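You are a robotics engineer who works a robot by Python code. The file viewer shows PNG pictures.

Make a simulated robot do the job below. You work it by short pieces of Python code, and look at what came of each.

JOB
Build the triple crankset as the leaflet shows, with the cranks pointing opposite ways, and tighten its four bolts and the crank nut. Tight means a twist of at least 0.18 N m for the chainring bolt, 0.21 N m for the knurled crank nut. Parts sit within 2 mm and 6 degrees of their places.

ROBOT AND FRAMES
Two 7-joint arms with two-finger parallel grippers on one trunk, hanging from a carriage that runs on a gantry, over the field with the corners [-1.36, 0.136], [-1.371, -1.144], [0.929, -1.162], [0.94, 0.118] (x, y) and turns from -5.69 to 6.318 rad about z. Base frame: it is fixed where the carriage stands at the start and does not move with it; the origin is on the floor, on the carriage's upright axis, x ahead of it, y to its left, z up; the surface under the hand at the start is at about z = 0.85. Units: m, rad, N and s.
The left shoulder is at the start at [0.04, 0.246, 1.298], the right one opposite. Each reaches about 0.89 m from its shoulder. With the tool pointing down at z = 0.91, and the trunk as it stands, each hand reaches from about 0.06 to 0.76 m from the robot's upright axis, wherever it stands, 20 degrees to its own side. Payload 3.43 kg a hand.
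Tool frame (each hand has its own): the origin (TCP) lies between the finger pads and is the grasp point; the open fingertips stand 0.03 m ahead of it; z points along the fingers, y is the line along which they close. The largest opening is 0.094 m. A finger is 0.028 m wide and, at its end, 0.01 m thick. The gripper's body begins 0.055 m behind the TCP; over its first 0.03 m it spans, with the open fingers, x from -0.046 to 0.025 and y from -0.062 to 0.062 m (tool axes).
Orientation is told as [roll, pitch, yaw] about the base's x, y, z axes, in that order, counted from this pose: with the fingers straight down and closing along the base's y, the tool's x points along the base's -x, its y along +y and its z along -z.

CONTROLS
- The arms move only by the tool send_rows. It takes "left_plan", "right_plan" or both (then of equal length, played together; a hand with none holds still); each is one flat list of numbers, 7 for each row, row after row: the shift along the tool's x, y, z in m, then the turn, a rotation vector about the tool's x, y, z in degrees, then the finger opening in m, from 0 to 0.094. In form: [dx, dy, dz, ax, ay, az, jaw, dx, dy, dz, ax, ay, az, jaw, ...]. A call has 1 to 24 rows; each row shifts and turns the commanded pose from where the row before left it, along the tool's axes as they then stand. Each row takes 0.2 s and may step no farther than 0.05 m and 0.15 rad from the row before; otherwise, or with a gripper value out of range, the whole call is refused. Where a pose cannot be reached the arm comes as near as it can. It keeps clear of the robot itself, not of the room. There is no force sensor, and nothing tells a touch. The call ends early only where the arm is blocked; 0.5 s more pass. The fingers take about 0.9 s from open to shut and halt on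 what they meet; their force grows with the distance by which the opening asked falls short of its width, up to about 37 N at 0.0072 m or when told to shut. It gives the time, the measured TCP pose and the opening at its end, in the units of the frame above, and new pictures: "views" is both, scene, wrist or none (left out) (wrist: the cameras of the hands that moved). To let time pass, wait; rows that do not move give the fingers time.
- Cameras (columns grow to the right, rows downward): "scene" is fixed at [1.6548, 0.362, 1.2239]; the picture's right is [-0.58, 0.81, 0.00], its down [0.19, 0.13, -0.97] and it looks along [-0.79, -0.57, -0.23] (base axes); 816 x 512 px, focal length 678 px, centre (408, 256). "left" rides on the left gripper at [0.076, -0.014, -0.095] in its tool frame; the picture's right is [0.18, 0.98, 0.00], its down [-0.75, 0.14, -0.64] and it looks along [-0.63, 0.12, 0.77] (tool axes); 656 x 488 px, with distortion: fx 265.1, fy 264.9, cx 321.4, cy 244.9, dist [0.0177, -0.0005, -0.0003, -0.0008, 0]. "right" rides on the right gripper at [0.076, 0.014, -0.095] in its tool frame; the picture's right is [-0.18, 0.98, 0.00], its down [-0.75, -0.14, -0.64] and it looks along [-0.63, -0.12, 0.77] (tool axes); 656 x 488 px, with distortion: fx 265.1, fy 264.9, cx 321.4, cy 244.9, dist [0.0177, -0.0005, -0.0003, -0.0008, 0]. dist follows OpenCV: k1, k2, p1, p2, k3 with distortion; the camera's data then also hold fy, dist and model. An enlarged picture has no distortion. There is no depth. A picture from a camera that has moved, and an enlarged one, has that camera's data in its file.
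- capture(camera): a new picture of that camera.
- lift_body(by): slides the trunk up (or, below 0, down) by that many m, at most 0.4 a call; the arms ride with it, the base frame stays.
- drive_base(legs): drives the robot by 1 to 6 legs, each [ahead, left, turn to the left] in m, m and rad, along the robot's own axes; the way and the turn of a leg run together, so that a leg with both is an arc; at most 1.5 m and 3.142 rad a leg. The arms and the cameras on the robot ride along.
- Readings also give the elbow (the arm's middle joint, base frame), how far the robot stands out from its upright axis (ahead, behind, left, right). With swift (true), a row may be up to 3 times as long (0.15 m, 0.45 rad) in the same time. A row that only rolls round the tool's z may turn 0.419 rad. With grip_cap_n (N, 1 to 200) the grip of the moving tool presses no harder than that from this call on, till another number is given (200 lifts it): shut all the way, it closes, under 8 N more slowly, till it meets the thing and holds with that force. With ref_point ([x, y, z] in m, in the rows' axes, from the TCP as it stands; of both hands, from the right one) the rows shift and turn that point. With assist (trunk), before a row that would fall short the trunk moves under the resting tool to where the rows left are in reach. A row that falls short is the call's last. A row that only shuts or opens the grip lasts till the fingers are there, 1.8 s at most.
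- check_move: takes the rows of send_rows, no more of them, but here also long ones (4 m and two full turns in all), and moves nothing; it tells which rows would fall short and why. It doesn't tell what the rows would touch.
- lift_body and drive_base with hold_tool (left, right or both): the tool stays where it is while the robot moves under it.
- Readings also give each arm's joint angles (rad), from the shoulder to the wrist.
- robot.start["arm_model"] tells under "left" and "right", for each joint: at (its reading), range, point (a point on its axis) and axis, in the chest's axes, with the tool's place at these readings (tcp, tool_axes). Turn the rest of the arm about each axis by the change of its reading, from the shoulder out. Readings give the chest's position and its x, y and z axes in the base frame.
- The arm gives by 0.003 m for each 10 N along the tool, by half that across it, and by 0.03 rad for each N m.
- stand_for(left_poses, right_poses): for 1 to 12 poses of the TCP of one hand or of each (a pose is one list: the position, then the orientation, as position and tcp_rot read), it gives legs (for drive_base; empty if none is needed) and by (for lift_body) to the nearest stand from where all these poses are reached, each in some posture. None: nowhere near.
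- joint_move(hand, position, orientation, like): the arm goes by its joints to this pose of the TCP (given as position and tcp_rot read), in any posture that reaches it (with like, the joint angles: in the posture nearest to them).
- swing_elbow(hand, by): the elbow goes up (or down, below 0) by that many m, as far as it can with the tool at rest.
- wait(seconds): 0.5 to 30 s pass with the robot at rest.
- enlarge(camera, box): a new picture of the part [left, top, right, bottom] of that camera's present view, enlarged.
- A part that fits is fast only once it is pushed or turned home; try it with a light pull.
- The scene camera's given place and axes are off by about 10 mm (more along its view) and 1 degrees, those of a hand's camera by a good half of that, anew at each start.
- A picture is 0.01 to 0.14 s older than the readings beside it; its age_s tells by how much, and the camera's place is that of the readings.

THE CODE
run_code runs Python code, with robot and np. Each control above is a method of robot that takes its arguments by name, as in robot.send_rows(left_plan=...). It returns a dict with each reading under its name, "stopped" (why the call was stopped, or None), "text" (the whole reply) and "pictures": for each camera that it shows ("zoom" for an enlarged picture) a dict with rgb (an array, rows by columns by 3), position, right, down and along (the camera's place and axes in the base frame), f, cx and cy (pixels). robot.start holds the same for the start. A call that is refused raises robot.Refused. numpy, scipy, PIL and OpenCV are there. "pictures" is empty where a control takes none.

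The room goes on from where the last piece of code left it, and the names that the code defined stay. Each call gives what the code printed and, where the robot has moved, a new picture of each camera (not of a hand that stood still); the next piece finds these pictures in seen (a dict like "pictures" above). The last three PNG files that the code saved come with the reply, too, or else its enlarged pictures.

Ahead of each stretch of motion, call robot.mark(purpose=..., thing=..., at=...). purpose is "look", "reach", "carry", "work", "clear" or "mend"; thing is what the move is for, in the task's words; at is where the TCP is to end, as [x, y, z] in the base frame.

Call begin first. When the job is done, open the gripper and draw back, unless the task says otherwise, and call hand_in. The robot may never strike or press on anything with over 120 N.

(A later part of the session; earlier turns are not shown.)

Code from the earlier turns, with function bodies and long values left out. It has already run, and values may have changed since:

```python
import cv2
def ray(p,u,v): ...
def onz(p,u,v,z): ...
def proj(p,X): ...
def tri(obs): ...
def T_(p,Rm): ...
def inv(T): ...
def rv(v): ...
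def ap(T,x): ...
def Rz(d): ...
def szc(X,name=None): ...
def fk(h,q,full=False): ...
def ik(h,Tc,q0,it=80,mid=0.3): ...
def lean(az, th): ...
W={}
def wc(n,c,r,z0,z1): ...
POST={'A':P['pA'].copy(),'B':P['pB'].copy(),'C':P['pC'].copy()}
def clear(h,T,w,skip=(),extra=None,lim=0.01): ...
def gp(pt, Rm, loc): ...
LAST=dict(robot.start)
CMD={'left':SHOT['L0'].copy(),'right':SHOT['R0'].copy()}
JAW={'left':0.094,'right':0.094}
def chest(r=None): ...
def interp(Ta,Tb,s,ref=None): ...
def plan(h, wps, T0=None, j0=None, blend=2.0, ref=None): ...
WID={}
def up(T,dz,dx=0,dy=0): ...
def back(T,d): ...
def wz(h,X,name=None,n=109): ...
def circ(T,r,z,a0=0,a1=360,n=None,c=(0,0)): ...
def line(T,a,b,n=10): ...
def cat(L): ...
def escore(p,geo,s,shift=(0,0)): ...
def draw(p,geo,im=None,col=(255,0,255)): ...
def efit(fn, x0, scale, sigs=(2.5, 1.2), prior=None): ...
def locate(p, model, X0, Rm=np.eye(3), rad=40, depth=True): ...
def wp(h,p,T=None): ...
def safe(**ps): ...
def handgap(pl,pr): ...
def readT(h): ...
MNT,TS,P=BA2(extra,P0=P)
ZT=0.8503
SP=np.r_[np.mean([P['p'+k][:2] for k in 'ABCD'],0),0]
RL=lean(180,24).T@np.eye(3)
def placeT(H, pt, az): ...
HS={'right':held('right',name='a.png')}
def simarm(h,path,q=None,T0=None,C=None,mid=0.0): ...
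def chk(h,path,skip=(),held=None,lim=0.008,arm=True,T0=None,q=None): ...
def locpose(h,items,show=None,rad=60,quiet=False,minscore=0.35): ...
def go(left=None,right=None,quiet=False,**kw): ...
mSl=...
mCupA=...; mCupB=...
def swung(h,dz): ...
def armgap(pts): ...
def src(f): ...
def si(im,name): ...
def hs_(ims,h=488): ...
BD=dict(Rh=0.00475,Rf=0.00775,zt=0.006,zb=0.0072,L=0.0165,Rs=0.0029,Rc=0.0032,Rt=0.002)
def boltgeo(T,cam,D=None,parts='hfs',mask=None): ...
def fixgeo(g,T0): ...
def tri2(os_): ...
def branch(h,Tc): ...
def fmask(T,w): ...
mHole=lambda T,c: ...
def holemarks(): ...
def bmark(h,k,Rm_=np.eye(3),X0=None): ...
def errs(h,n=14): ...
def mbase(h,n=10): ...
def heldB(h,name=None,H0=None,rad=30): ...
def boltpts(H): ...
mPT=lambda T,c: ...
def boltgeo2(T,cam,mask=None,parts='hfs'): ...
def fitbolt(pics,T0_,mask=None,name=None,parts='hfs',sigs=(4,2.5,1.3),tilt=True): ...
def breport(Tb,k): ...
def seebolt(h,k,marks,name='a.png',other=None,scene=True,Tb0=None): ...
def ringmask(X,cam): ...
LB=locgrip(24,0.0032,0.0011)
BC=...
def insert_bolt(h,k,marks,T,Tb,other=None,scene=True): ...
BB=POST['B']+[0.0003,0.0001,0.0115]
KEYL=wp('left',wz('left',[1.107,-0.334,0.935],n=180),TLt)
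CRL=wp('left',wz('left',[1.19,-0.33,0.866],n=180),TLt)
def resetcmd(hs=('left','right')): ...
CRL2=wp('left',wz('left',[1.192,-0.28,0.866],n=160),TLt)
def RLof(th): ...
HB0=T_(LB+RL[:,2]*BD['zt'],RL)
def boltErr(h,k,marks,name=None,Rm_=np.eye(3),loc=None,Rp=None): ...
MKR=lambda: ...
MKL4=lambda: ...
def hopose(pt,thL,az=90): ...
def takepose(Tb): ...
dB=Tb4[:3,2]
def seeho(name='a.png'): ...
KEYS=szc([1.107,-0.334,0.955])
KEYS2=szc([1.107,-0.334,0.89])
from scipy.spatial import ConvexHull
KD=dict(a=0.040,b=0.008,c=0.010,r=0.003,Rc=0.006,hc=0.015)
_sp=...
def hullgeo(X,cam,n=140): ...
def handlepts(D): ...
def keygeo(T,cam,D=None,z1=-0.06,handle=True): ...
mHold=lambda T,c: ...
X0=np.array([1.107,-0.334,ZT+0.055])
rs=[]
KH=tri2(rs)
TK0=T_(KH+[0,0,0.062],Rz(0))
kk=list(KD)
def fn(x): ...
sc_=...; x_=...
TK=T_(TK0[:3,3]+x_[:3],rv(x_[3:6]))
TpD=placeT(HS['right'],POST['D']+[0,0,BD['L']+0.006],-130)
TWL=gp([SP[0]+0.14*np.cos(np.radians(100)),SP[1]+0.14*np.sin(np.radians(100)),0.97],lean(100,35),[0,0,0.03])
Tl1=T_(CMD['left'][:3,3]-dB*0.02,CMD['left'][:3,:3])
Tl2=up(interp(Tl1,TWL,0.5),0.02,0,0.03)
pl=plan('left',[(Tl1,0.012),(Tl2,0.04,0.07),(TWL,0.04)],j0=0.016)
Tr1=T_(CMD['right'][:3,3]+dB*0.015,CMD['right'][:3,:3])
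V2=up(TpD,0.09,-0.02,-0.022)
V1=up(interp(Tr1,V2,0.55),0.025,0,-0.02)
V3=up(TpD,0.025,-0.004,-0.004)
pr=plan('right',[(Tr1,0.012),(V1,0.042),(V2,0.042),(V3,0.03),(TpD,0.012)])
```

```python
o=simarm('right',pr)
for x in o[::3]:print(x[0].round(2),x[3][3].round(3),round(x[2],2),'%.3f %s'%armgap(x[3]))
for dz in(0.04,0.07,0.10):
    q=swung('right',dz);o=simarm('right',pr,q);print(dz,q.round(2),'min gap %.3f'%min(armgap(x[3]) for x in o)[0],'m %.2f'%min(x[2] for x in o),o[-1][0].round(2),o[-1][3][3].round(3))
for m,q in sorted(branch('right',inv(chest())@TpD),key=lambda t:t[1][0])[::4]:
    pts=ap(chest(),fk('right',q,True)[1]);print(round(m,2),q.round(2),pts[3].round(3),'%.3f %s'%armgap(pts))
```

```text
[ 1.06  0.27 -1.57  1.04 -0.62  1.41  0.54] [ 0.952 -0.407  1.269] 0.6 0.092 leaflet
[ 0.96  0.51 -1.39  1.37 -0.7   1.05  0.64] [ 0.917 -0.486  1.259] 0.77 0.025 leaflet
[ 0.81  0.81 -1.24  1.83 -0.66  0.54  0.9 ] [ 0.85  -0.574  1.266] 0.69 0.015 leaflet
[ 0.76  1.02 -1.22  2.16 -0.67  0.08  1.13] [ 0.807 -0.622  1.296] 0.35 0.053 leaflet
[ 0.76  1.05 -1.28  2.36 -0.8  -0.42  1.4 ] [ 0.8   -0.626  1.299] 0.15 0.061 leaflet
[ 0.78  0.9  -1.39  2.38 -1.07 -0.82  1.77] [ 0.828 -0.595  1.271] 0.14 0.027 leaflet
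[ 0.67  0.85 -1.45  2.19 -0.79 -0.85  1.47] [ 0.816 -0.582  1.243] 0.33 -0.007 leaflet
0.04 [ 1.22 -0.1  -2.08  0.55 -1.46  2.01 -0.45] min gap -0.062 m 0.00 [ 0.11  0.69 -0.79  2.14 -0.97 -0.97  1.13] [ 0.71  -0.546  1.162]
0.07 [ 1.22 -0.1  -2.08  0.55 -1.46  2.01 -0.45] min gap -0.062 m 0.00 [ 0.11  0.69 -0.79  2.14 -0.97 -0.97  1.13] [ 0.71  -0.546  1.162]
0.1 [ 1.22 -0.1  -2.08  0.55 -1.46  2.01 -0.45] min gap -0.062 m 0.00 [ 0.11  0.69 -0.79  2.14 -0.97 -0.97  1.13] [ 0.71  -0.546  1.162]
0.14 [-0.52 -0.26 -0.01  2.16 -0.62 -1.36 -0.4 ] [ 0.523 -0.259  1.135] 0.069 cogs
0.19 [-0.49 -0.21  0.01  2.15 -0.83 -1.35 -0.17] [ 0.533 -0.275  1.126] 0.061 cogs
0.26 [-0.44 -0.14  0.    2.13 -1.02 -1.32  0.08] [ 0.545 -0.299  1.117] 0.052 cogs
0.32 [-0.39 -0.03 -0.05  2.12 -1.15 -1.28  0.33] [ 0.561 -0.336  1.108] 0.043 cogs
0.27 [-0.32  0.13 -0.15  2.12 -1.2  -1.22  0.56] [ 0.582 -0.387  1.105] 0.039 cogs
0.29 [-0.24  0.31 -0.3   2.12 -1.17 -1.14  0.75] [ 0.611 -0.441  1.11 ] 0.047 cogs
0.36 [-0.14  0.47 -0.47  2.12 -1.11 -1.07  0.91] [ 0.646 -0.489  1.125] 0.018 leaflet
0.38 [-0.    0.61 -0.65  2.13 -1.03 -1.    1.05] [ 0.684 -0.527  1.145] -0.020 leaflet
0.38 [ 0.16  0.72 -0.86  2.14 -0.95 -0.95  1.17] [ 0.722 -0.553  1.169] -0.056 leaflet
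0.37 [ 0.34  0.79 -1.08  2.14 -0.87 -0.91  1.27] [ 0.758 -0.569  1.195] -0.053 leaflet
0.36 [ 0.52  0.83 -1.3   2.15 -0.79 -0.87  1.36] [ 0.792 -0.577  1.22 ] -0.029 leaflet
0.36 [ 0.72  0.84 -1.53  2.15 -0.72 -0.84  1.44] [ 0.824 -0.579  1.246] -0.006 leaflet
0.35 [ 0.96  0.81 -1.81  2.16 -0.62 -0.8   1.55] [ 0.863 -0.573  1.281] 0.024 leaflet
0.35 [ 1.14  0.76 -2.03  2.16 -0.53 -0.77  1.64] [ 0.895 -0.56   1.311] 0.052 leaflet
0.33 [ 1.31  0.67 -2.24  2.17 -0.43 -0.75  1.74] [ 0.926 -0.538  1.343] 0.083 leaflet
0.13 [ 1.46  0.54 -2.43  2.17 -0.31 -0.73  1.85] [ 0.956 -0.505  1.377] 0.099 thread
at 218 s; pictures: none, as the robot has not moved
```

```python
TpD=placeT(HS['right'],POST['D']+[0,0,BD['L']+0.006],-122)
q0=simarm('right',[(Tr1,0)])[-1][0];C_=chest()
def jsim(h,qa,qb,held=None,other=None,lim=0.05):
    for s_ in np.linspace(0,1,11):
        q=qa+(qb-qa)*s_;T,pts,_=fk(h,q,True);T=C_@T
        print('%.1f'%s_,T[:3,3].round(3),'%.3f %s'%armgap(ap(C_,pts)),[(float(c[0]),c[1],c[2]) for c in clear(h,T,max(JAW[h],WID[h]),(),held,lim)[:2]],'' if other is None else round(handgap(*([[other],[(T,0.01)]] if h=='right' else [[(T,0.01)],[other]])),3))
for V in(up(TpD,0.09,-0.02,-0.022),up(TpD,0.05,-0.015,-0.02)):
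    qv,e_,m=ik('right',inv(C_)@V,[1.35,0.75,-2.1,2.2,-0.5,-0.76,1.67],mid=0.0);print(qv.round(2),e_,m)
    jsim('right',q0,qv,boltpts(HS['right']),(TWL,0.07))
    chk('right',plan('right',[(up(TpD,0.02,-0.004,-0.004),0.03),(TpD,0.012)],T0=V),T0=V,q=qv,lim=0.012)
```

```text
[ 1.45  0.86 -2.1   2.43 -0.72 -0.66  1.78] 6.468209179073377e-09 0.08445034800526718
0.0 [ 1.065 -0.046  1.138] 0.092 leaflet [] 0.099
0.1 [ 1.047 -0.042  1.115] 0.083 leaflet [] 0.074
0.2 [ 1.028 -0.046  1.091] 0.078 leaflet [] 0.053
0.3 [ 1.011 -0.057  1.068] 0.077 leaflet [] 0.045
0.4 [ 0.994 -0.075  1.047] 0.080 leaflet [(46.6, 'cam', 'thread'), (48.3, 'cam', 'spindle')] 0.043
0.5 [ 0.978 -0.096  1.031] 0.086 leaflet [(43.2, 'body', 'thread'), (46.3, 'fing', 'thread')] 0.048
0.6 [ 0.962 -0.121  1.02 ] 0.093 leaflet [(21.9, 'fing', 'thread'), (24.9, 'fing', 'spindle')] 0.063
0.7 [ 0.948 -0.146  1.016] 0.101 leaflet [(-2.2, 'fing', 'thread'), (-1.2, 'fing', 'spindle')] 0.084
0.8 [ 0.933 -0.172  1.02 ] 0.110 leaflet [(-3.1, 'fing', 'spindle'), (-1.8, 'fing', 'thread')] 0.104
0.9 [ 0.919 -0.196  1.03 ] 0.121 leaflet [(8.0, 'fing', 'spindle'), (12.5, 'fing', 'thread')] 0.127
1.0 [ 0.904 -0.218  1.048] 0.128 leaflet [(39.6, 'fing', 'spindle'), (40.1, 'fing', 'thread')] 0.152
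right 7 rows; near: [(5.9, 6, 'fing', 'spindle'), (10.4, 6, 'fing', 'thread')] | arm gap 0.072 leaflet, ik err 0.0000, margin 0.10 [ 1.25  0.73 -2.14  2.15 -0.47 -0.67  1.55]
[ 1.37  0.83 -2.15  2.32 -0.57 -0.68  1.64] 1.1073715008071426e-07 0.1890385849106102
0.0 [ 1.065 -0.046  1.138] 0.092 leaflet [] 0.099
0.1 [ 1.047 -0.042  1.109] 0.082 leaflet [] 0.071
0.2 [ 1.03  -0.046  1.08 ] 0.075 leaflet [] 0.05
0.3 [ 1.014 -0.056  1.052] 0.071 leaflet [] 0.041
0.4 [ 0.999 -0.073  1.027] 0.071 leaflet [(41.1, 'cam', 'spindle'), (42.4, 'body', 'thread')] 0.034
0.5 [ 0.984 -0.093  1.007] 0.074 leaflet [(21.1, 'body', 'thread'), (29.9, 'body', 'spindle')] 0.035
0.6 [ 0.969 -0.117  0.993] 0.078 leaflet [(5.6, 'body', 'thread'), (9.2, 'fing', 'thread')] 0.053
0.7 [ 0.954 -0.142  0.986] 0.083 leaflet [(-5.9, 'fing', 'spindle'), (-2.9, 'fing', 'thread')] 0.08
0.8 [ 0.94  -0.167  0.986] 0.090 leaflet [(-8.3, 'fing', 'spindle'), (-3.8, 'fing', 'thread')] 0.098
0.9 [ 0.925 -0.192  0.994] 0.097 leaflet [(0.7, 'fing', 'spindle'), (5.2, 'fing', 'thread')] 0.119
1.0 [ 0.909 -0.216  1.008] 0.101 leaflet [(30.8, 'fing', 'spindle'), (35.3, 'fing', 'thread')] 0.142
right 5 rows; near: [(5.9, 4, 'fing', 'spindle'), (10.4, 4, 'fing', 'thread')] | arm gap 0.074 leaflet, ik err 0.0000, margin 0.21 [ 1.26  0.72 -2.16  2.15 -0.46 -0.67  1.55]
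at 218 s; pictures: none, as the robot has not moved
```

```python
for azm,thm,pm in((-70,30,[1.02,-0.13,1.09]),(-60,20,[1.02,-0.15,1.08]),(-80,15,[1.0,-0.16,1.08]),(-50,10,[1.02,-0.15,1.08])):
    M=gp(pm,lean(azm,thm),LB);V2=up(TpD,0.10,0.0,-0.045);V3=up(TpD,0.03,-0.005,-0.008)
    pr=plan('right',[(Tr1,0.012),(M,0.042),(V2,0.042),(V3,0.03),(TpD,0.012)]);o=simarm('right',pr)
    print(azm,thm,[round(armgap(x[3])[0],3) for x in o[::3]]);chk('right',pr,held=boltpts(HS['right']),lim=0.02,skip=('smallon','postD','blueon'))
    k=max(range(len(o)),key=lambda i:o[i][3][3][2]);print('   top elbow row',k,o[k][3][3].round(3),o[k][0].round(2))
```

```text
-70 30 [np.float64(0.092), np.float64(0.073), np.float64(0.086), np.float64(0.122), np.float64(0.133), np.float64(0.119), np.float64(0.094), np.float64(0.047), np.float64(0.033)]
right 25 rows; near: [(5.9, 24, 'fing', 'spindle'), (10.4, 24, 'fing', 'thread'), (17.6, 24, 'held', 'hub')] | arm gap 0.033 leaflet, ik err 0.0000, margin 0.13 [ 1.    0.82 -1.84  2.15 -0.61 -0.71  1.43]
   top elbow row 11 [ 0.943 -0.531  1.39 ] [ 1.43  0.66 -1.65  1.95 -1.01  0.14  0.98]
-60 20 [np.float64(0.092), np.float64(0.082), np.float64(0.107), np.float64(0.148), np.float64(0.177), np.float64(0.15), np.float64(0.131), np.float64(0.089), np.float64(0.054)]
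right 27 rows; near: [(5.9, 26, 'fing', 'spindle'), (10.4, 26, 'fing', 'thread'), (17.6, 26, 'held', 'hub')] | arm gap 0.046 leaflet, ik err 0.0000, margin 0.13 [ 1.09  0.8  -1.95  2.15 -0.56 -0.69  1.47]
   top elbow row 12 [ 0.962 -0.503  1.426] [ 1.57  0.56 -1.8   1.93 -1.07  0.15  0.9 ]
-80 15 [np.float64(0.092), np.float64(0.067), np.float64(0.074), np.float64(0.107), np.float64(0.142), np.float64(0.129), np.float64(0.109), np.float64(0.057), np.float64(0.034)]
right 26 rows; near: [(5.9, 25, 'fing', 'spindle'), (10.4, 25, 'fing', 'thread'), (17.6, 25, 'held', 'hub')] | arm gap 0.032 leaflet, ik err 0.0000, margin 0.13 [ 0.99  0.82 -1.83  2.15 -0.62 -0.71  1.42]
   top elbow row 13 [ 0.954 -0.515  1.397] [ 1.46  0.6  -1.66  2.06 -1.19 -0.07  1.28]
-50 10 [np.float64(0.092), np.float64(0.09), np.float64(0.122), np.float64(0.167), np.float64(0.213), np.float64(0.201), np.float64(0.167), np.float64(0.141), np.float64(0.097), np.float64(0.064)]
right 30 rows; near: [(5.9, 29, 'fing', 'spindle'), (10.4, 29, 'fing', 'thread'), (17.6, 29, 'held', 'hub')] | arm gap 0.057 leaflet, ik err 0.0000, margin 0.12 [ 1.16  0.77 -2.04  2.15 -0.52 -0.68  1.5 ]
   top elbow row 13 [ 0.981 -0.457  1.461] [ 1.69  0.41 -1.91  1.91 -1.1   0.16  0.82]
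at 218 s; pictures: none, as the robot has not moved
```

```python
TpD=placeT(HS['right'],POST['D']+[0,0,BD['L']+0.006],-126)
M=gp([1.02,-0.15,1.08],lean(-60,20),LB);V2=up(TpD,0.10,0.0,-0.045);V3=up(TpD,0.03,-0.005,-0.008)
pr=plan('right',[(Tr1,0.012),(M,0.042),(V2,0.042),(V3,0.03),(TpD,0.012)])
r2=chk('right',pr,held=boltpts(HS['right']),lim=0.02,skip=('smallon','postD','blueon'));hg=handgap(pl[1:],pr[1:]);print(hg)
robot.mark(purpose='carry',thing='chainring bolt',at=[float(v) for v in TpD[:3,3]])
go(left=[(CMD['left'].copy(),0.016)]*2,quiet=True);print(LAST['left_width'],LAST['right_width'])
if r2[0]>4 and r2[1]>0.04 and hg>0.015:
    n1=len(pr)-8
    go(left=pl,right=pr[:n1])
    r2=chk('right',pr[n1:],held=boltpts(HS['right']),lim=0.02,skip=('smallon','postD','blueon'))
    if r2[1]>0.035:
        go(right=pr[n1:])
        TLv,obs=locpose('left',[bmark('left','bB',X0=BB),bmark('left','bC',X0=BC),('pD',POST['D'],mPT),('sleeve',P['sleeve'],mSl),('cupB',P['cupB'],mCupB),('cupA',P['cupA'],mCupA)],'b.png',rad=50)
        BA=POST['A']+[0.0003,0.0001,0.0115]
        MKD=[('pD',POST['D'],mPT),bmark('right','bC',X0=BC),bmark('right','bA',X0=BA),('cupA',P['cupA'],mCupA),('sleeve',P['sleeve'],mSl)]
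        TRt,Tb=seebolt('right','D',MKD,other=('left',TLv),scene=False)
```

```text
right 28 rows; near: [(6.4, 27, 'fing', 'spindle'), (10.9, 27, 'fing', 'thread'), (17.6, 27, 'held', 'hub')] | arm gap 0.044 leaflet, ik err 0.0000, margin 0.11 [ 1.09  0.79 -1.95  2.16 -0.56 -0.74  1.54]
0.02757475166154002
0.0152 0.0085
left pos [ 0.9265 -0.0135  0.9962] read-cmd [ 0.57 -0.67  1.48  0.22  0.05 -0.07] w 0.0719 q [ 0.96  0.96 -1.73  2.16 -0.55 -0.37  0.96] elb [0.84  0.401 1.309]
right pos [ 0.9403 -0.227   1.0663] read-cmd [-0.36 -1.34 -1.31  0.5  -0.05 -0.09] w 0.0085 q [ 1.34  0.95 -1.84  2.35 -0.87 -0.48  1.6 ] elb [ 0.876 -0.605  1.378]
right 8 rows; near: [(6.4, 7, 'fing', 'spindle'), (10.9, 7, 'fing', 'thread'), (17.6, 7, 'held', 'hub')] | arm gap 0.045 leaflet, ik err 0.0000, margin 0.13 [ 1.07  0.79 -1.95  2.14 -0.54 -0.74  1.51]
right pos [ 0.9249 -0.1963  0.9544] read-cmd [ 1.33 -0.18 -3.37  0.26  0.06  0.28] w 0.0085 q [ 1.07  0.79 -1.96  2.13 -0.52 -0.73  1.5 ] elb [ 0.881 -0.569  1.308]
  bB [-0.8  0.1 -1. ] 0.84;  bC [-1.  -0.1 -0.7] 0.74;  pD [  7.5   5.4 -11. ] 0.67;  sleeve [-0.4  0.1 -0.6] 0.63;  cupB [-0.4  0.2 -1. ] 0.92;  cupA [-2.  -3.2  9. ] 0.29;drop [3.44 4.85 7.18 1.56 0.81]
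res [0.2  0.13 0.21 0.06] true-cmd [ 1.41 -0.86  0.83  0.13  0.09 -0.04] true-read [ 0.17 -0.32 -0.56]
res [0.3  0.34 0.16 0.2 ] true-cmd [ 2.14 -0.51 -2.66  0.13  0.21  0.34] true-read [ 0.81 -0.33  0.71]
score 0.80 vs hand [ 0.31  0.25 -0.32]
bolt tip - post D [2.31 0.23 3.02] head [ 2.33 -0.18 19.31] tilt [ 0.1 -1.4]
at 226 s; pictures: scene, right, left, b.png, a.png
```

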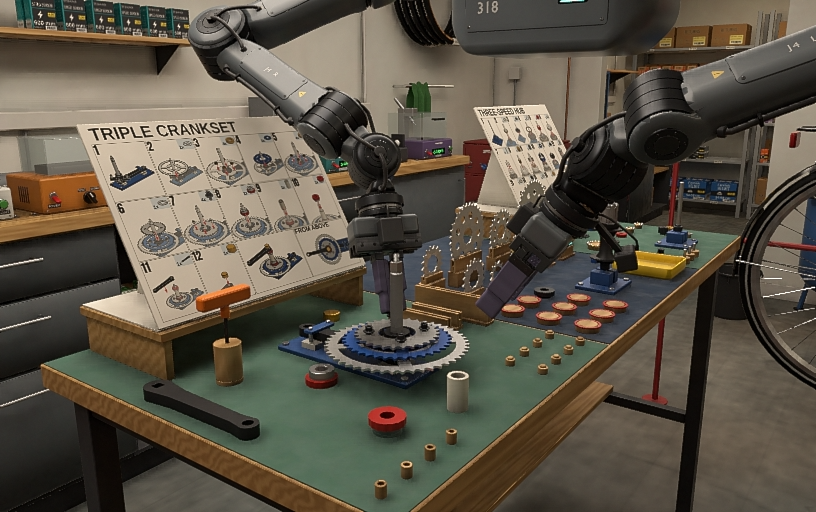

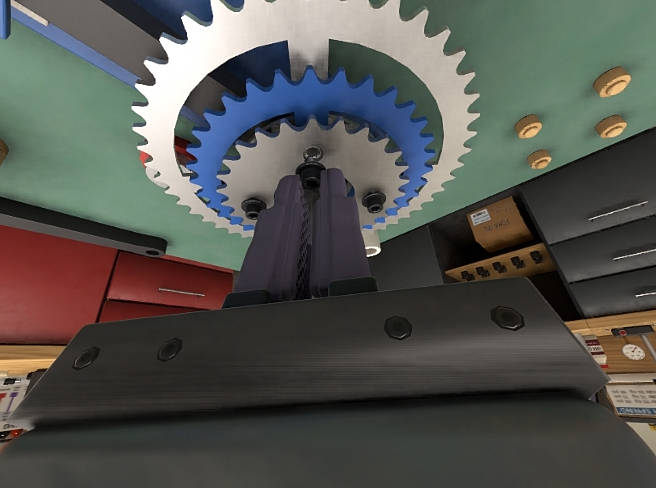

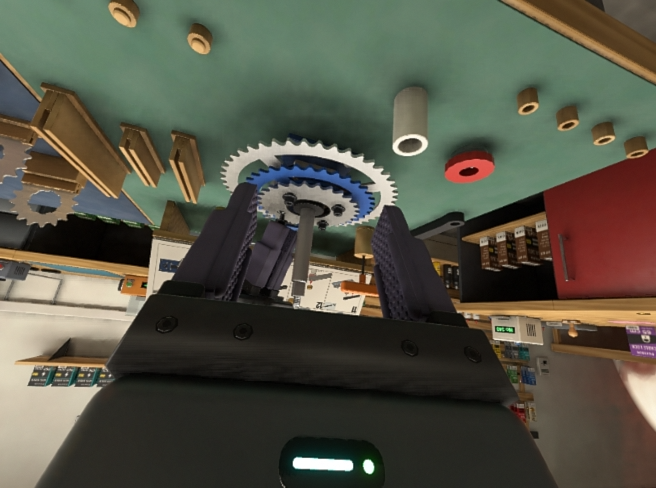

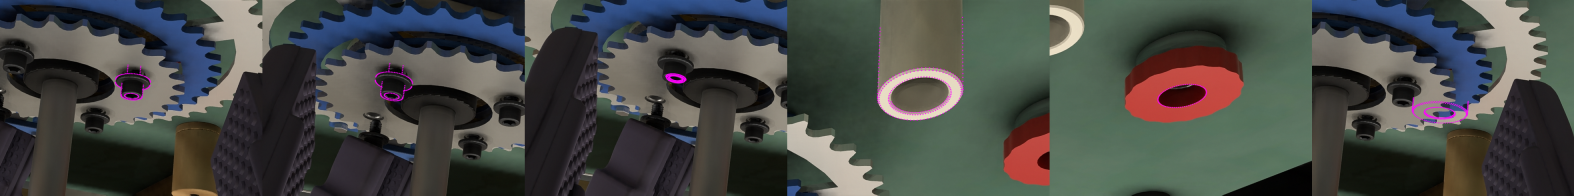

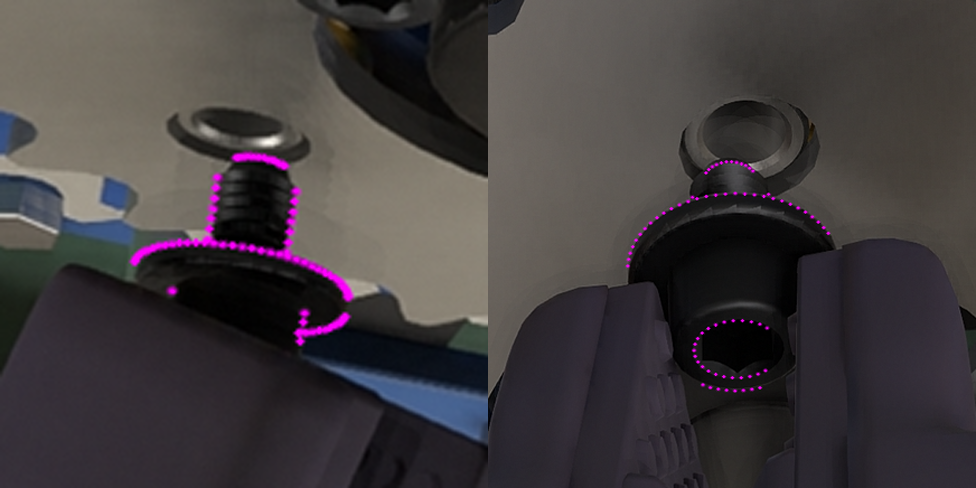

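```python
TRt,Tb,e_=insert_bolt('right','D',MKD,TRt,Tb,other=('left',TLv),scene=False)
if np.hypot(*e_[:2])<0.00125 and e_[2]<0.0012:
    T1=up(CMD['right'],-0.0035-0.4*(e_[2]+0.0005),-e_[0]*0.3,-e_[1]*0.3)
    go(right=plan('right',[(T1,0.0015)],blend=1),quiet=True)
    TRt,Tb=seebolt('right','D',MKD[1:],name='b.png',other=('left',TLv),scene=False);print('by hand pose',((ap(TRt@HS['right'],[0,0,-BD['L']])-POST['D'])*1000).round(2))
```

```text
res [0.16 0.13 0.03] true-cmd [-0.97  0.49  0.63  0.35  0.04  0.16] true-read [0.19 0.21 0.45]
score 0.77 vs hand [ 0.08  0.19 -0.07]
bolt tip - post D [-0.59  0.41  0.07] head [-0.77  0.36 16.37] tilt [-0.6 -0.2]
by hand pose [-0.82  0.65  0.15]
res [0.17 0.06 0.17] true-cmd [-0.22  0.2   0.31 -0.03  0.33  0.24] true-read [0.47 0.22 0.26]
score 0.66 vs hand [ 0.67  0.6  -0.88]
bolt tip - post D [ 0.78  0.65 -4.83] head [ 0.67  0.12 11.46] tilt [-0.4 -1.8]
by hand pose [-0.05 -0.12 -3.95]
at 228 s; pictures: scene, right, a.png, b.png
```

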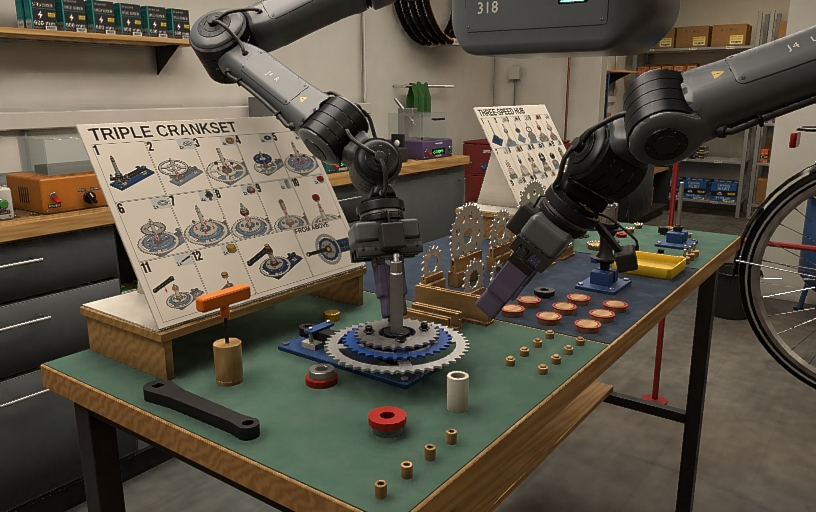

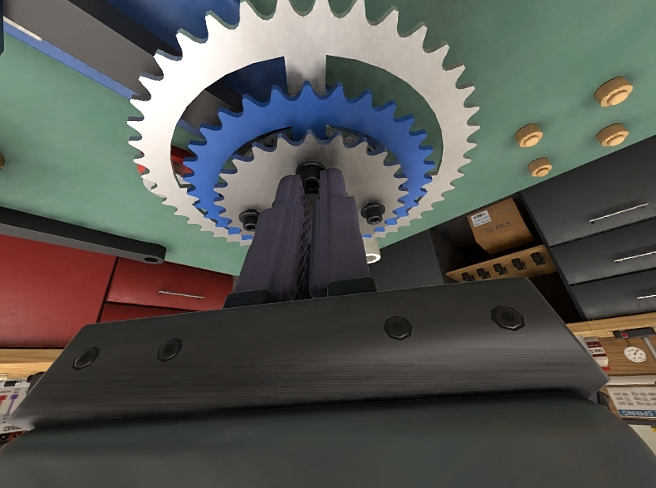

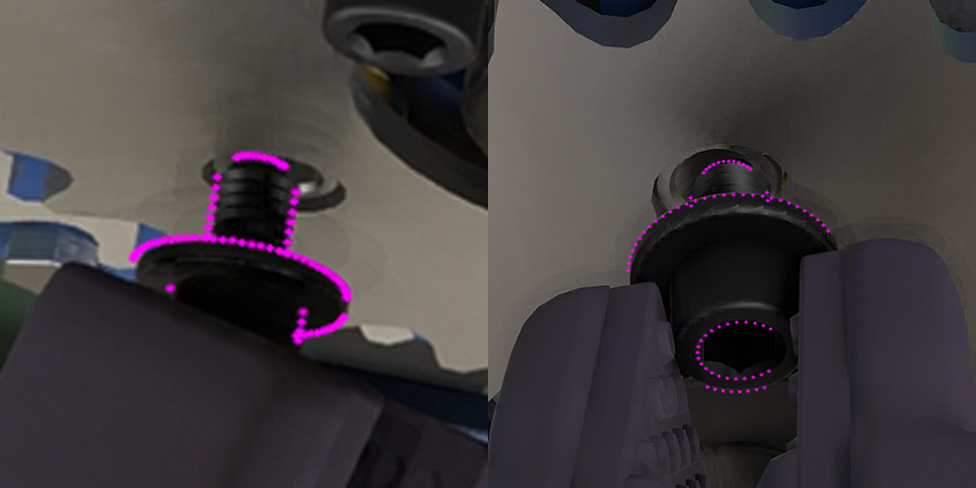

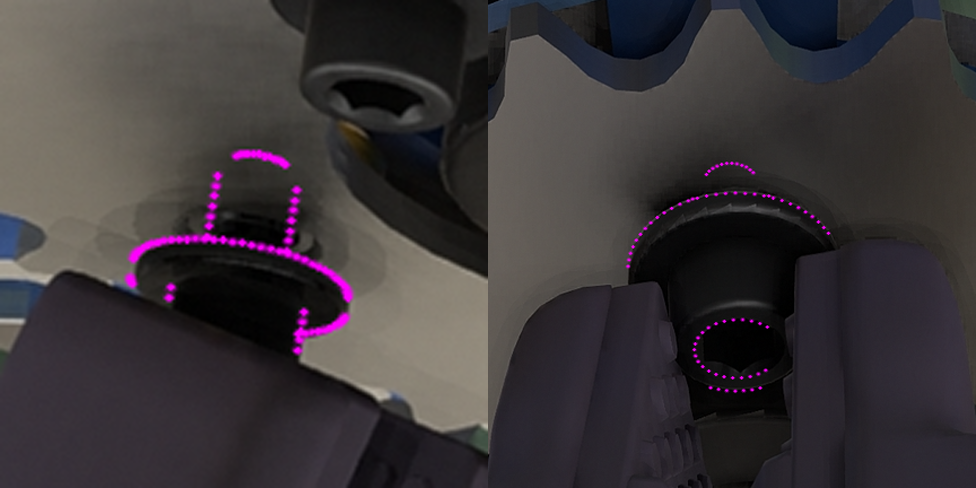

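```python
robot.mark(purpose='clear',thing='chainring bolt',at=[float(v) for v in up(back(CMD['right'],0.012),0.006)[:3,3]])
go(right=[(CMD['right'].copy(),0.02)]*3,quiet=True);WID['right']=0
BDp=POST['D']+[0.0003,0.0001,0.0115];BH={'A':BA,'B':BB,'C':BC,'D':BDp}
def hmark(h,k):
    X0=BH[k];T=readT(h);fm=fmask(T,LAST[h+'_width']);g=boltgeo(T_(X0,np.eye(3)),(T@MNT[h])[:3,3],parts='hf',mask=fm);return ('b'+k,X0,fixgeo(g,T_(X0,np.eye(3))))
TRt,obs=locpose('right',[hmark('right',k) for k in 'ACD'],None,rad=30)
TLv,obs=locpose('left',[hmark('left',k) for k in 'ABCD']+[('sleeve',P['sleeve'],mSl),('cupB',P['cupB'],mCupB)],None,rad=20)
HX={k:[] for k in 'ABCD'}
for k in 'ACD':HX[k].append(wp('right',wz('right',BH[k]),TRt))
for k in 'ABCD':HX[k].append(wp('left',wz('left',BH[k]),TLv))
for k in 'ABC':HX[k].append(szc(BH[k]))
def cut(p,X,r_mm=7,im=None,out=300):
    im=p['rgb'] if im is None else im;u,v=proj(p,X)[0];r=p['f']*r_mm/1000/np.linalg.norm(p['position']-X);sc=out/(2*r)
    M=np.array([[sc,0,out/2-u*sc],[0,sc,out/2-v*sc]]);o=cv2.warpAffine(im,M,(out,out),flags=cv2.INTER_CUBIC);return o,M
gam=lambda im,g=0.6:(255*(im/255.)**g).astype(np.uint8)
si(np.vstack([np.hstack([gam(cut(p,BH[k])[0]) for k in ks for p in (HX[k]+HX[k])[:3]]) for ks in('AB','CD')]),'a.png')
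```

```text
bA [ 0.1 -0.2 -0.3] 0.87;  bC [-0.1 -0.1 -0.3] 0.65;  bD [ 0.1 -0.3 -0.2] 0.68;res [0.03 0.08 0.1 ] true-cmd [0.43 0.8  0.26 0.1  0.19 0.08] true-read [-0.23 -0.05 -0.02]
  bA [-0.9 -0.1 -0.7] 0.77;  bB [-0.8 -0.1 -0.6] 0.89;  bC [-0.9 -0.1 -0.4] 0.79;  bD [ 1.   1.3 -3.3] 0.42;  sleeve [-0.3 -0.  -0.3] 0.64;  cupB [-0.6 -0.1 -0.3] 0.91;drop [0.98 0.54 1.12 2.18 0.42 0.22]
res [0.1  0.14 0.17 0.19 0.05] true-cmd [ 1.31 -0.47  0.78  0.02  0.07 -0.12] true-read [-0.11  0.07 -0.73]
at 229 s; pictures: scene, right, a.png
```

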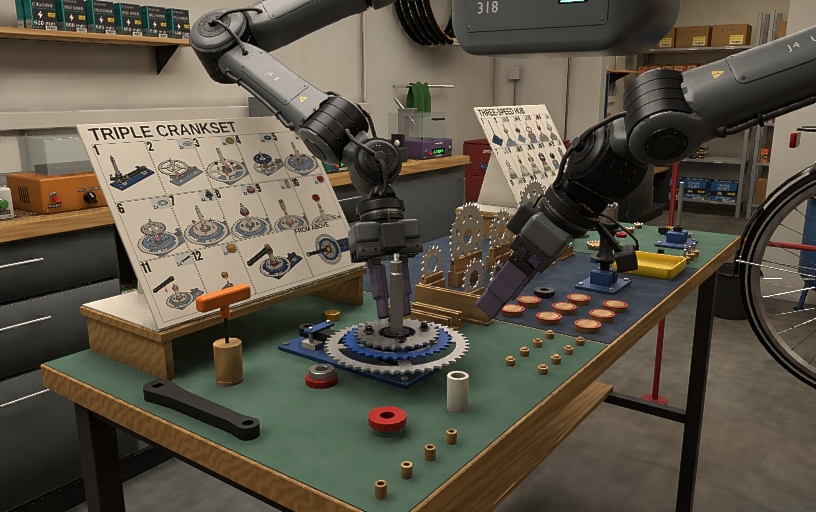

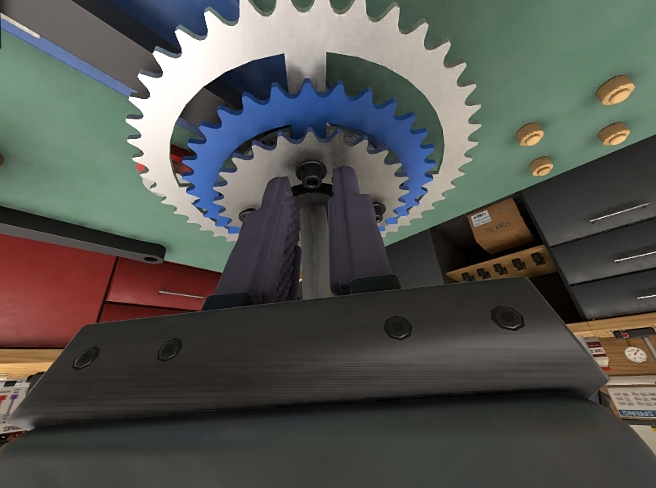

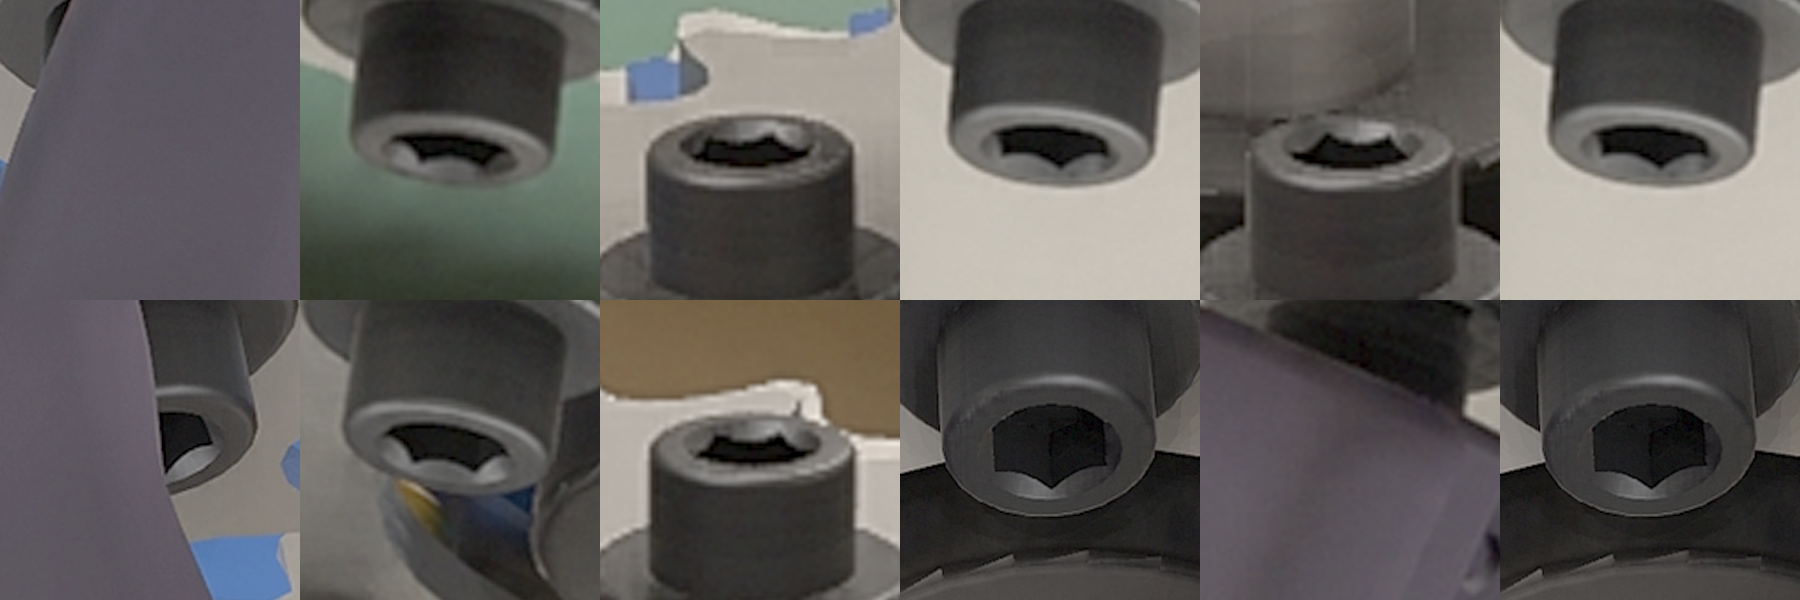

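```python
SK=dict(af=0.0053,Rc=0.00335,sl=1.0)
def sockgeo(X0,ph,cam,D=None):
    D=D or SK;az=np.arctan2(*(cam-X0)[[1,0]]);th=az+np.radians(np.linspace(105,255,60))
    def pt(th):
        dl=(th-np.radians(ph))%(np.pi/3)-np.pi/6;r=D['af']/2/np.cos(dl);return X0+np.stack([r*np.cos(th),r*np.sin(th),-(D['Rc']-r)*D['sl']],1)
    X=pt(th);Tn=pt(th+1e-4)-X;return X,Tn/np.linalg.norm(Tn,axis=1,keepdims=True)
def headgeo(X0,cam):return boltgeo(T_(X0,np.eye(3)),cam,parts='h')
def fitsock(p,X0,parts='hf'):
    T0_=T_(X0,np.eye(3));m_=fixgeo(boltgeo(T0_,p['position'],parts=parts),T0_);uv,X,sc_=locate(p,m_,X0,rad=10,depth=False)
    phs=np.arange(0,60,1.0);ss=np.array([max(escore(p,sockgeo(X+[0,0,dz],ph,p['position']),1.2) for dz in(-1e-4,0,1e-4)) for ph in phs])
    k=ss.argmax();w=np.clip(ss-np.percentile(ss,70),0,None);ph=np.degrees(np.angle((w*np.exp(6j*np.radians(phs))).sum()))/6%60
    return X,ph,ss.max()-ss.min()
BD['Rc']=0.00335;ims=[];PH={}
for k,idx in(('A',(1,2)),('B',(0,1)),('C',(1,2)),('D',(0,))):
    rs=[];phs=[]
    for i in idx:
        p=HX[k][i];X,ph,c_=fitsock(p,BH[k]);print(k,((X-BH[k])*1000).round(2),'phase %.1f contrast %.2f'%(ph,c_));d=X-p['position'];rs.append((p['position'],d/np.linalg.norm(d)));phs.append(ph)
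        o,M=cut(p,X,5,out=260);o=gam(o)
        for u,v in proj(p,sockgeo(X,ph,p['position'])[0])[::2]@M[:,:2].T+M[:,2]:cv2.circle(o,(int(u),int(v)),1,(255,0,255),-1)
        ims.append(o)
    PH[k]=np.degrees(np.angle(np.exp(6j*np.radians(phs)).sum()))/6%60
    if len(rs)>1:print('   tri - post',((tri2(rs)-POST[k])*1000).round(2))
print(PH);si(np.hstack(ims),'a.png')
```

```text
A [ 0.   -0.04  0.13] phase 25.0 contrast 0.13
A [-0.04 -0.03  0.21] phase 22.3 contrast 0.15
   tri - post [ 0.28  0.1  11.68]
B [-0.06 -0.01 -0.02] phase 59.7 contrast 0.18
B [-0.11  0.11  0.08] phase 59.2 contrast 0.10
   tri - post [ 0.19  0.22 11.56]
C [-0.12 -0.06  0.08] phase 6.7 contrast 0.20
C [-0.15  0.14  0.15] phase 12.7 contrast 0.10
   tri - post [ 0.28  0.35 11.65]
D [ 0.09 -0.04  0.08] phase 46.0 contrast 0.57
{'A': np.float64(23.625282245790626), 'B': np.float64(59.42892883371619), 'C': np.float64(9.70246144291742), 'D': np.float64(45.96104704781861)}
at 229 s; pictures: a.png
```

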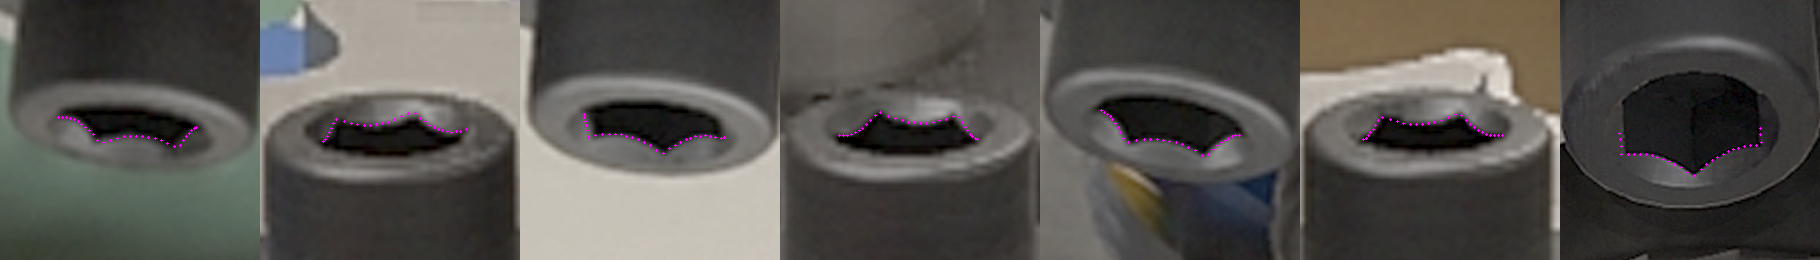

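```python
for k in 'ABCD':BH[k]=POST[k]+[0.00025,0.00018,0.0116]
wc('boltD',POST['D'][:2],0.0078,0.058,0.0705)
ZH=0.017
GK=gp(TK[:3,3],lean(-0.3,0),[0,0,ZH]);Tpre=up(GK,0.035)
T1=up(back(CMD['right'],0.012),0.006);V=up(interp(T1,Tpre,0.4),0.045,-0.01,-0.02)
pr=plan('right',[(T1,0.012),(V,0.035,0.036),(up(Tpre,0.012),0.042),(Tpre,0.02)])
r2=chk('right',pr,lim=0.025);print(safe(right=pr));o=simarm('right',pr+plan('right',[(GK,0.02)],T0=Tpre))
for x in o[::3]+o[-1:]:print(x[0].round(2),x[3][3].round(3),round(x[2],2),'%.3f %s'%armgap(x[3]))
print(clear('right',GK,0.036,lim=0.05))
```

```text
right 20 rows; near: [(1.6, 0, 'fing', 'boltD'), (7.4, 0, 'fing', 'smallon'), (8.1, 0, 'fing', 'spindle'), (10.1, 0, 'fing', 'postD'), (12.6, 0, 'fing', 'thread'), (14.7, 19, 'fing', 'keyhandle'), (15.4, 0, 'fing', 'blueon')] | arm gap 0.043 leaflet, ik err 0.0000, margin 0.34 [ 1.63  0.61 -2.17  1.65 -1.    0.01 -0.54]
True
[ 1.06  0.79 -1.96  2.13 -0.51 -0.73  1.49] [ 0.88  -0.568  1.302] 0.38 0.043 leaflet
[ 1.18  0.85 -1.96  2.18 -0.64 -0.61  1.38] [ 0.882 -0.583  1.335] 0.34 0.073 leaflet
[ 1.35  0.9  -1.97  2.15 -0.8  -0.37  1.04] [ 0.885 -0.595  1.377] 0.36 0.106 leaflet
[ 1.48  0.88 -1.98  2.06 -0.92 -0.18  0.66] [ 0.895 -0.591  1.405] 0.45 0.131 leaflet
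[ 1.55  0.79 -2.03  1.91 -0.99 -0.07  0.23] [ 0.918 -0.569  1.42 ] 0.48 0.138 leaflet
[ 1.62  0.69 -2.1   1.77 -1.02 -0.   -0.2 ] [ 0.939 -0.543  1.435] 0.44 0.138 leaflet
[ 1.64  0.61 -2.17  1.65 -1.01  0.01 -0.53] [ 0.953 -0.521  1.442] 0.4 0.134 leaflet
[ 1.6   0.59 -2.18  1.61 -0.97 -0.   -0.55] [ 0.956 -0.516  1.429] 0.38 0.123 leaflet
[ 1.56  0.58 -2.19  1.58 -0.95 -0.01 -0.57] [ 0.958 -0.511  1.418] 0.37 0.115 leaflet
[(np.float64(8.6), 'fing', 'keyhandle'), (np.float64(11.3), 'fing', 'keyshank'), (np.float64(43.3), 'fing', 'shelf'), (np.float64(43.8), 'fing', 'leaflet'), (np.float64(48.9), 'fing', 'keyholder')]
at 229 s; pictures: scene
```

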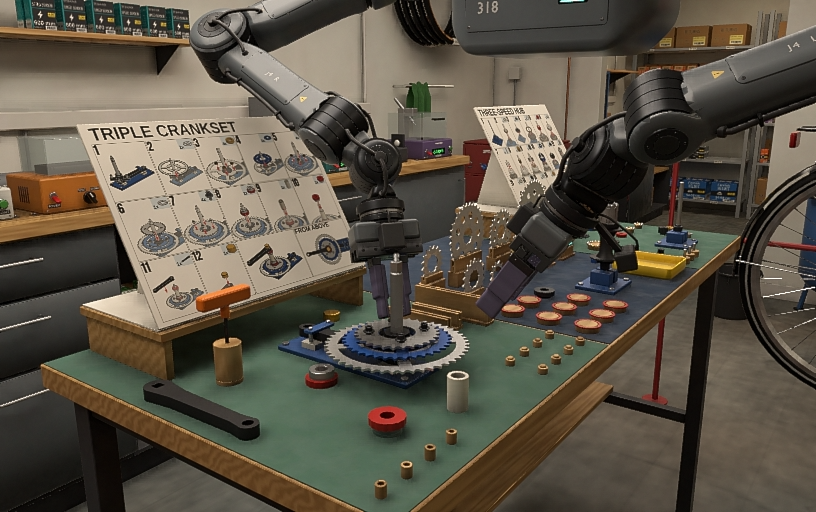

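```python
pr=plan('right',[(T1,0.012),(V,0.035,0.036),(up(GK,0.04),0.042),(GK,0.018)])
r2=chk('right',pr,lim=0.012,skip=('boltD','smallon','postD'))
robot.mark(purpose='reach',thing='hex key',at=[float(v) for v in GK[:3,3]])
if r2[0]>5:
    go(right=pr)
    T=readT('right');rK=wp('right',wz('right',TK[:3,3]+[0.015,0,-0.03],n=150),T);sK=szc(TK[:3,3]);lK=wp('left',wz('left',TK[:3,3]),TLv)
    si(hs_([draw(p,keygeo(TK,p['position'])) for p in(rK,sK,lK)]),'a.png')
```

```text
right 22 rows; near: [(8.1, 0, 'fing', 'spindle'), (8.3, 19, 'fing', 'keyhandle'), (11.3, 20, 'fing', 'keyshank')] | arm gap 0.043 leaflet, ik err 0.0000, margin 0.34 [ 1.57  0.58 -2.2   1.58 -0.94 -0.01 -0.57]
right pos [ 1.1069 -0.3334  0.9834] read-cmd [-0.14  0.5  -1.26  0.23  0.07 -0.01] w 0.0352 q [ 1.53  0.59 -2.14  1.57 -0.98 -0.02 -0.59] elb [ 0.955 -0.516  1.408]
at 234 s; pictures: scene, right, a.png
```

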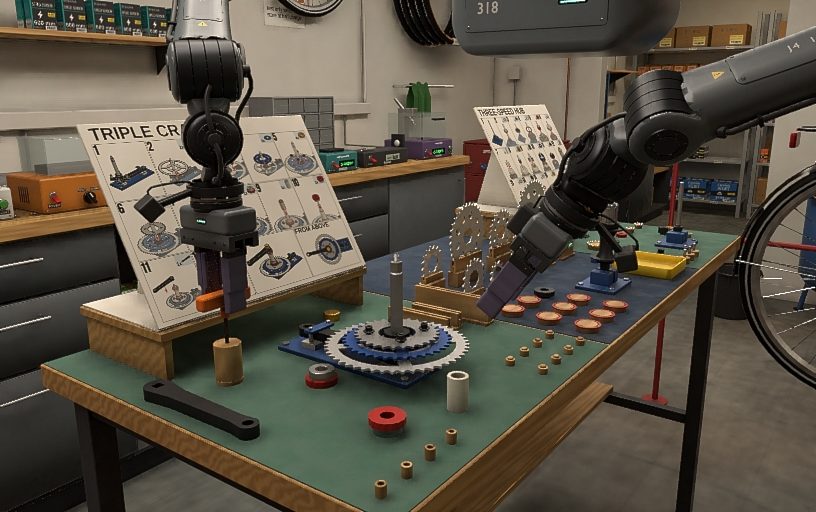

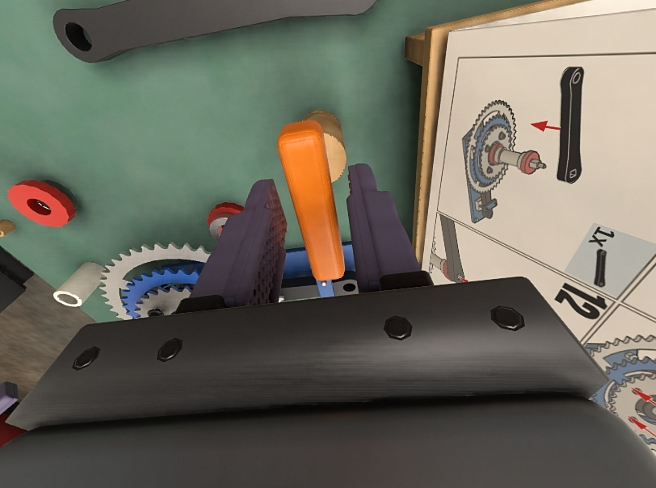

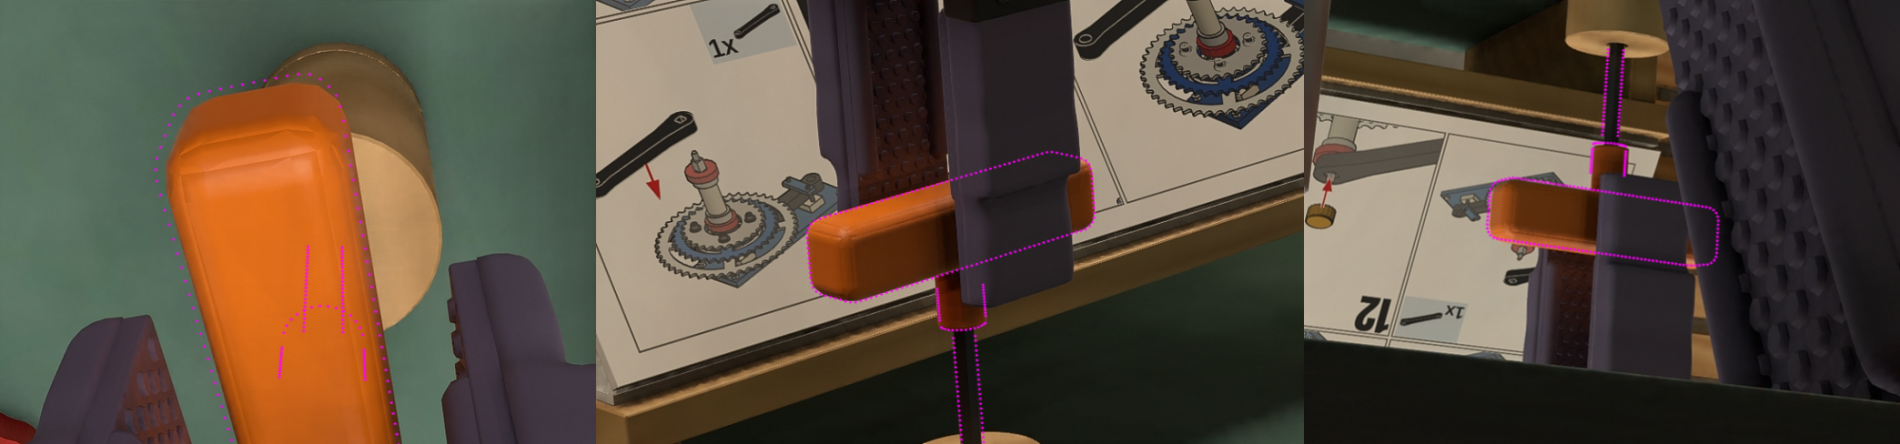

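```python
go(right=[(CMD['right'].copy(),0.0)],grip_cap_n=200);WID['right']=0.016
for n_ in('keyshank','keyhandle'):W['_'+n_]=W[n_]
KW={n_:W.pop(n_) for n_ in('keyshank','keyhandle')};[W.pop('_'+n_) for n_ in KW]
def armgap(pts):
    s_=np.linspace(0,1,12)[:,None];X=np.vstack([pts[a]+(pts[b]-pts[a])*s_ for a,b in((1,3),(3,4),(4,5))])
    rad=np.r_[np.full(10,0.05),0.06,0.065,0.065,0.06,0.05,np.full(6,0.042),0.05,0.06,0.06,np.full(12,0.06)]
    d={n:(W[n](X)-rad).min() for n in('leaflet','cogs','hub2','keyhandle','thread','table') if n in W};n=min(d,key=d.get);return d[n],n
TKG=CMD['right'].copy();TKGread=readT('right')
si(hs_([wz('right',TK[:3,3]+[0.015,0,-0.03],n=150)['rgb'],szc(TK[:3,3]+[0,0,-0.02])['rgb']]),'a.png')
T1=up(CMD['right'],0.078)
robot.mark(purpose='carry',thing='hex key',at=[float(v) for v in POST['A']+[0,0,0.135]])
go(right=plan('right',[(T1,0.02)],blend=1.5))
X0=KH+[0,0,0.035];sK=szc(X0);lK=wp('left',wz('left',X0),TLv);si(hs_([gam(sK['rgb']),gam(lK['rgb'])]),'b.png')
```

```text
right pos [ 1.1069 -0.3334  0.9834] read-cmd [ 0.39  0.61 -0.81  0.23  0.   -0.01] w 0.0172 q [ 1.54  0.59 -2.14  1.57 -0.98 -0.02 -0.59] elb [ 0.955 -0.516  1.408]
right pos [ 1.1062 -0.3327  1.0609] read-cmd [-0.49  0.68 -1.54  0.27 -0.   -0.06] w 0.0172 q [ 1.67  0.66 -2.08  1.7  -1.12  0.03 -0.54] elb [ 0.945 -0.534  1.452]
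at 237 s; pictures: scene, right, a.png, b.png
```

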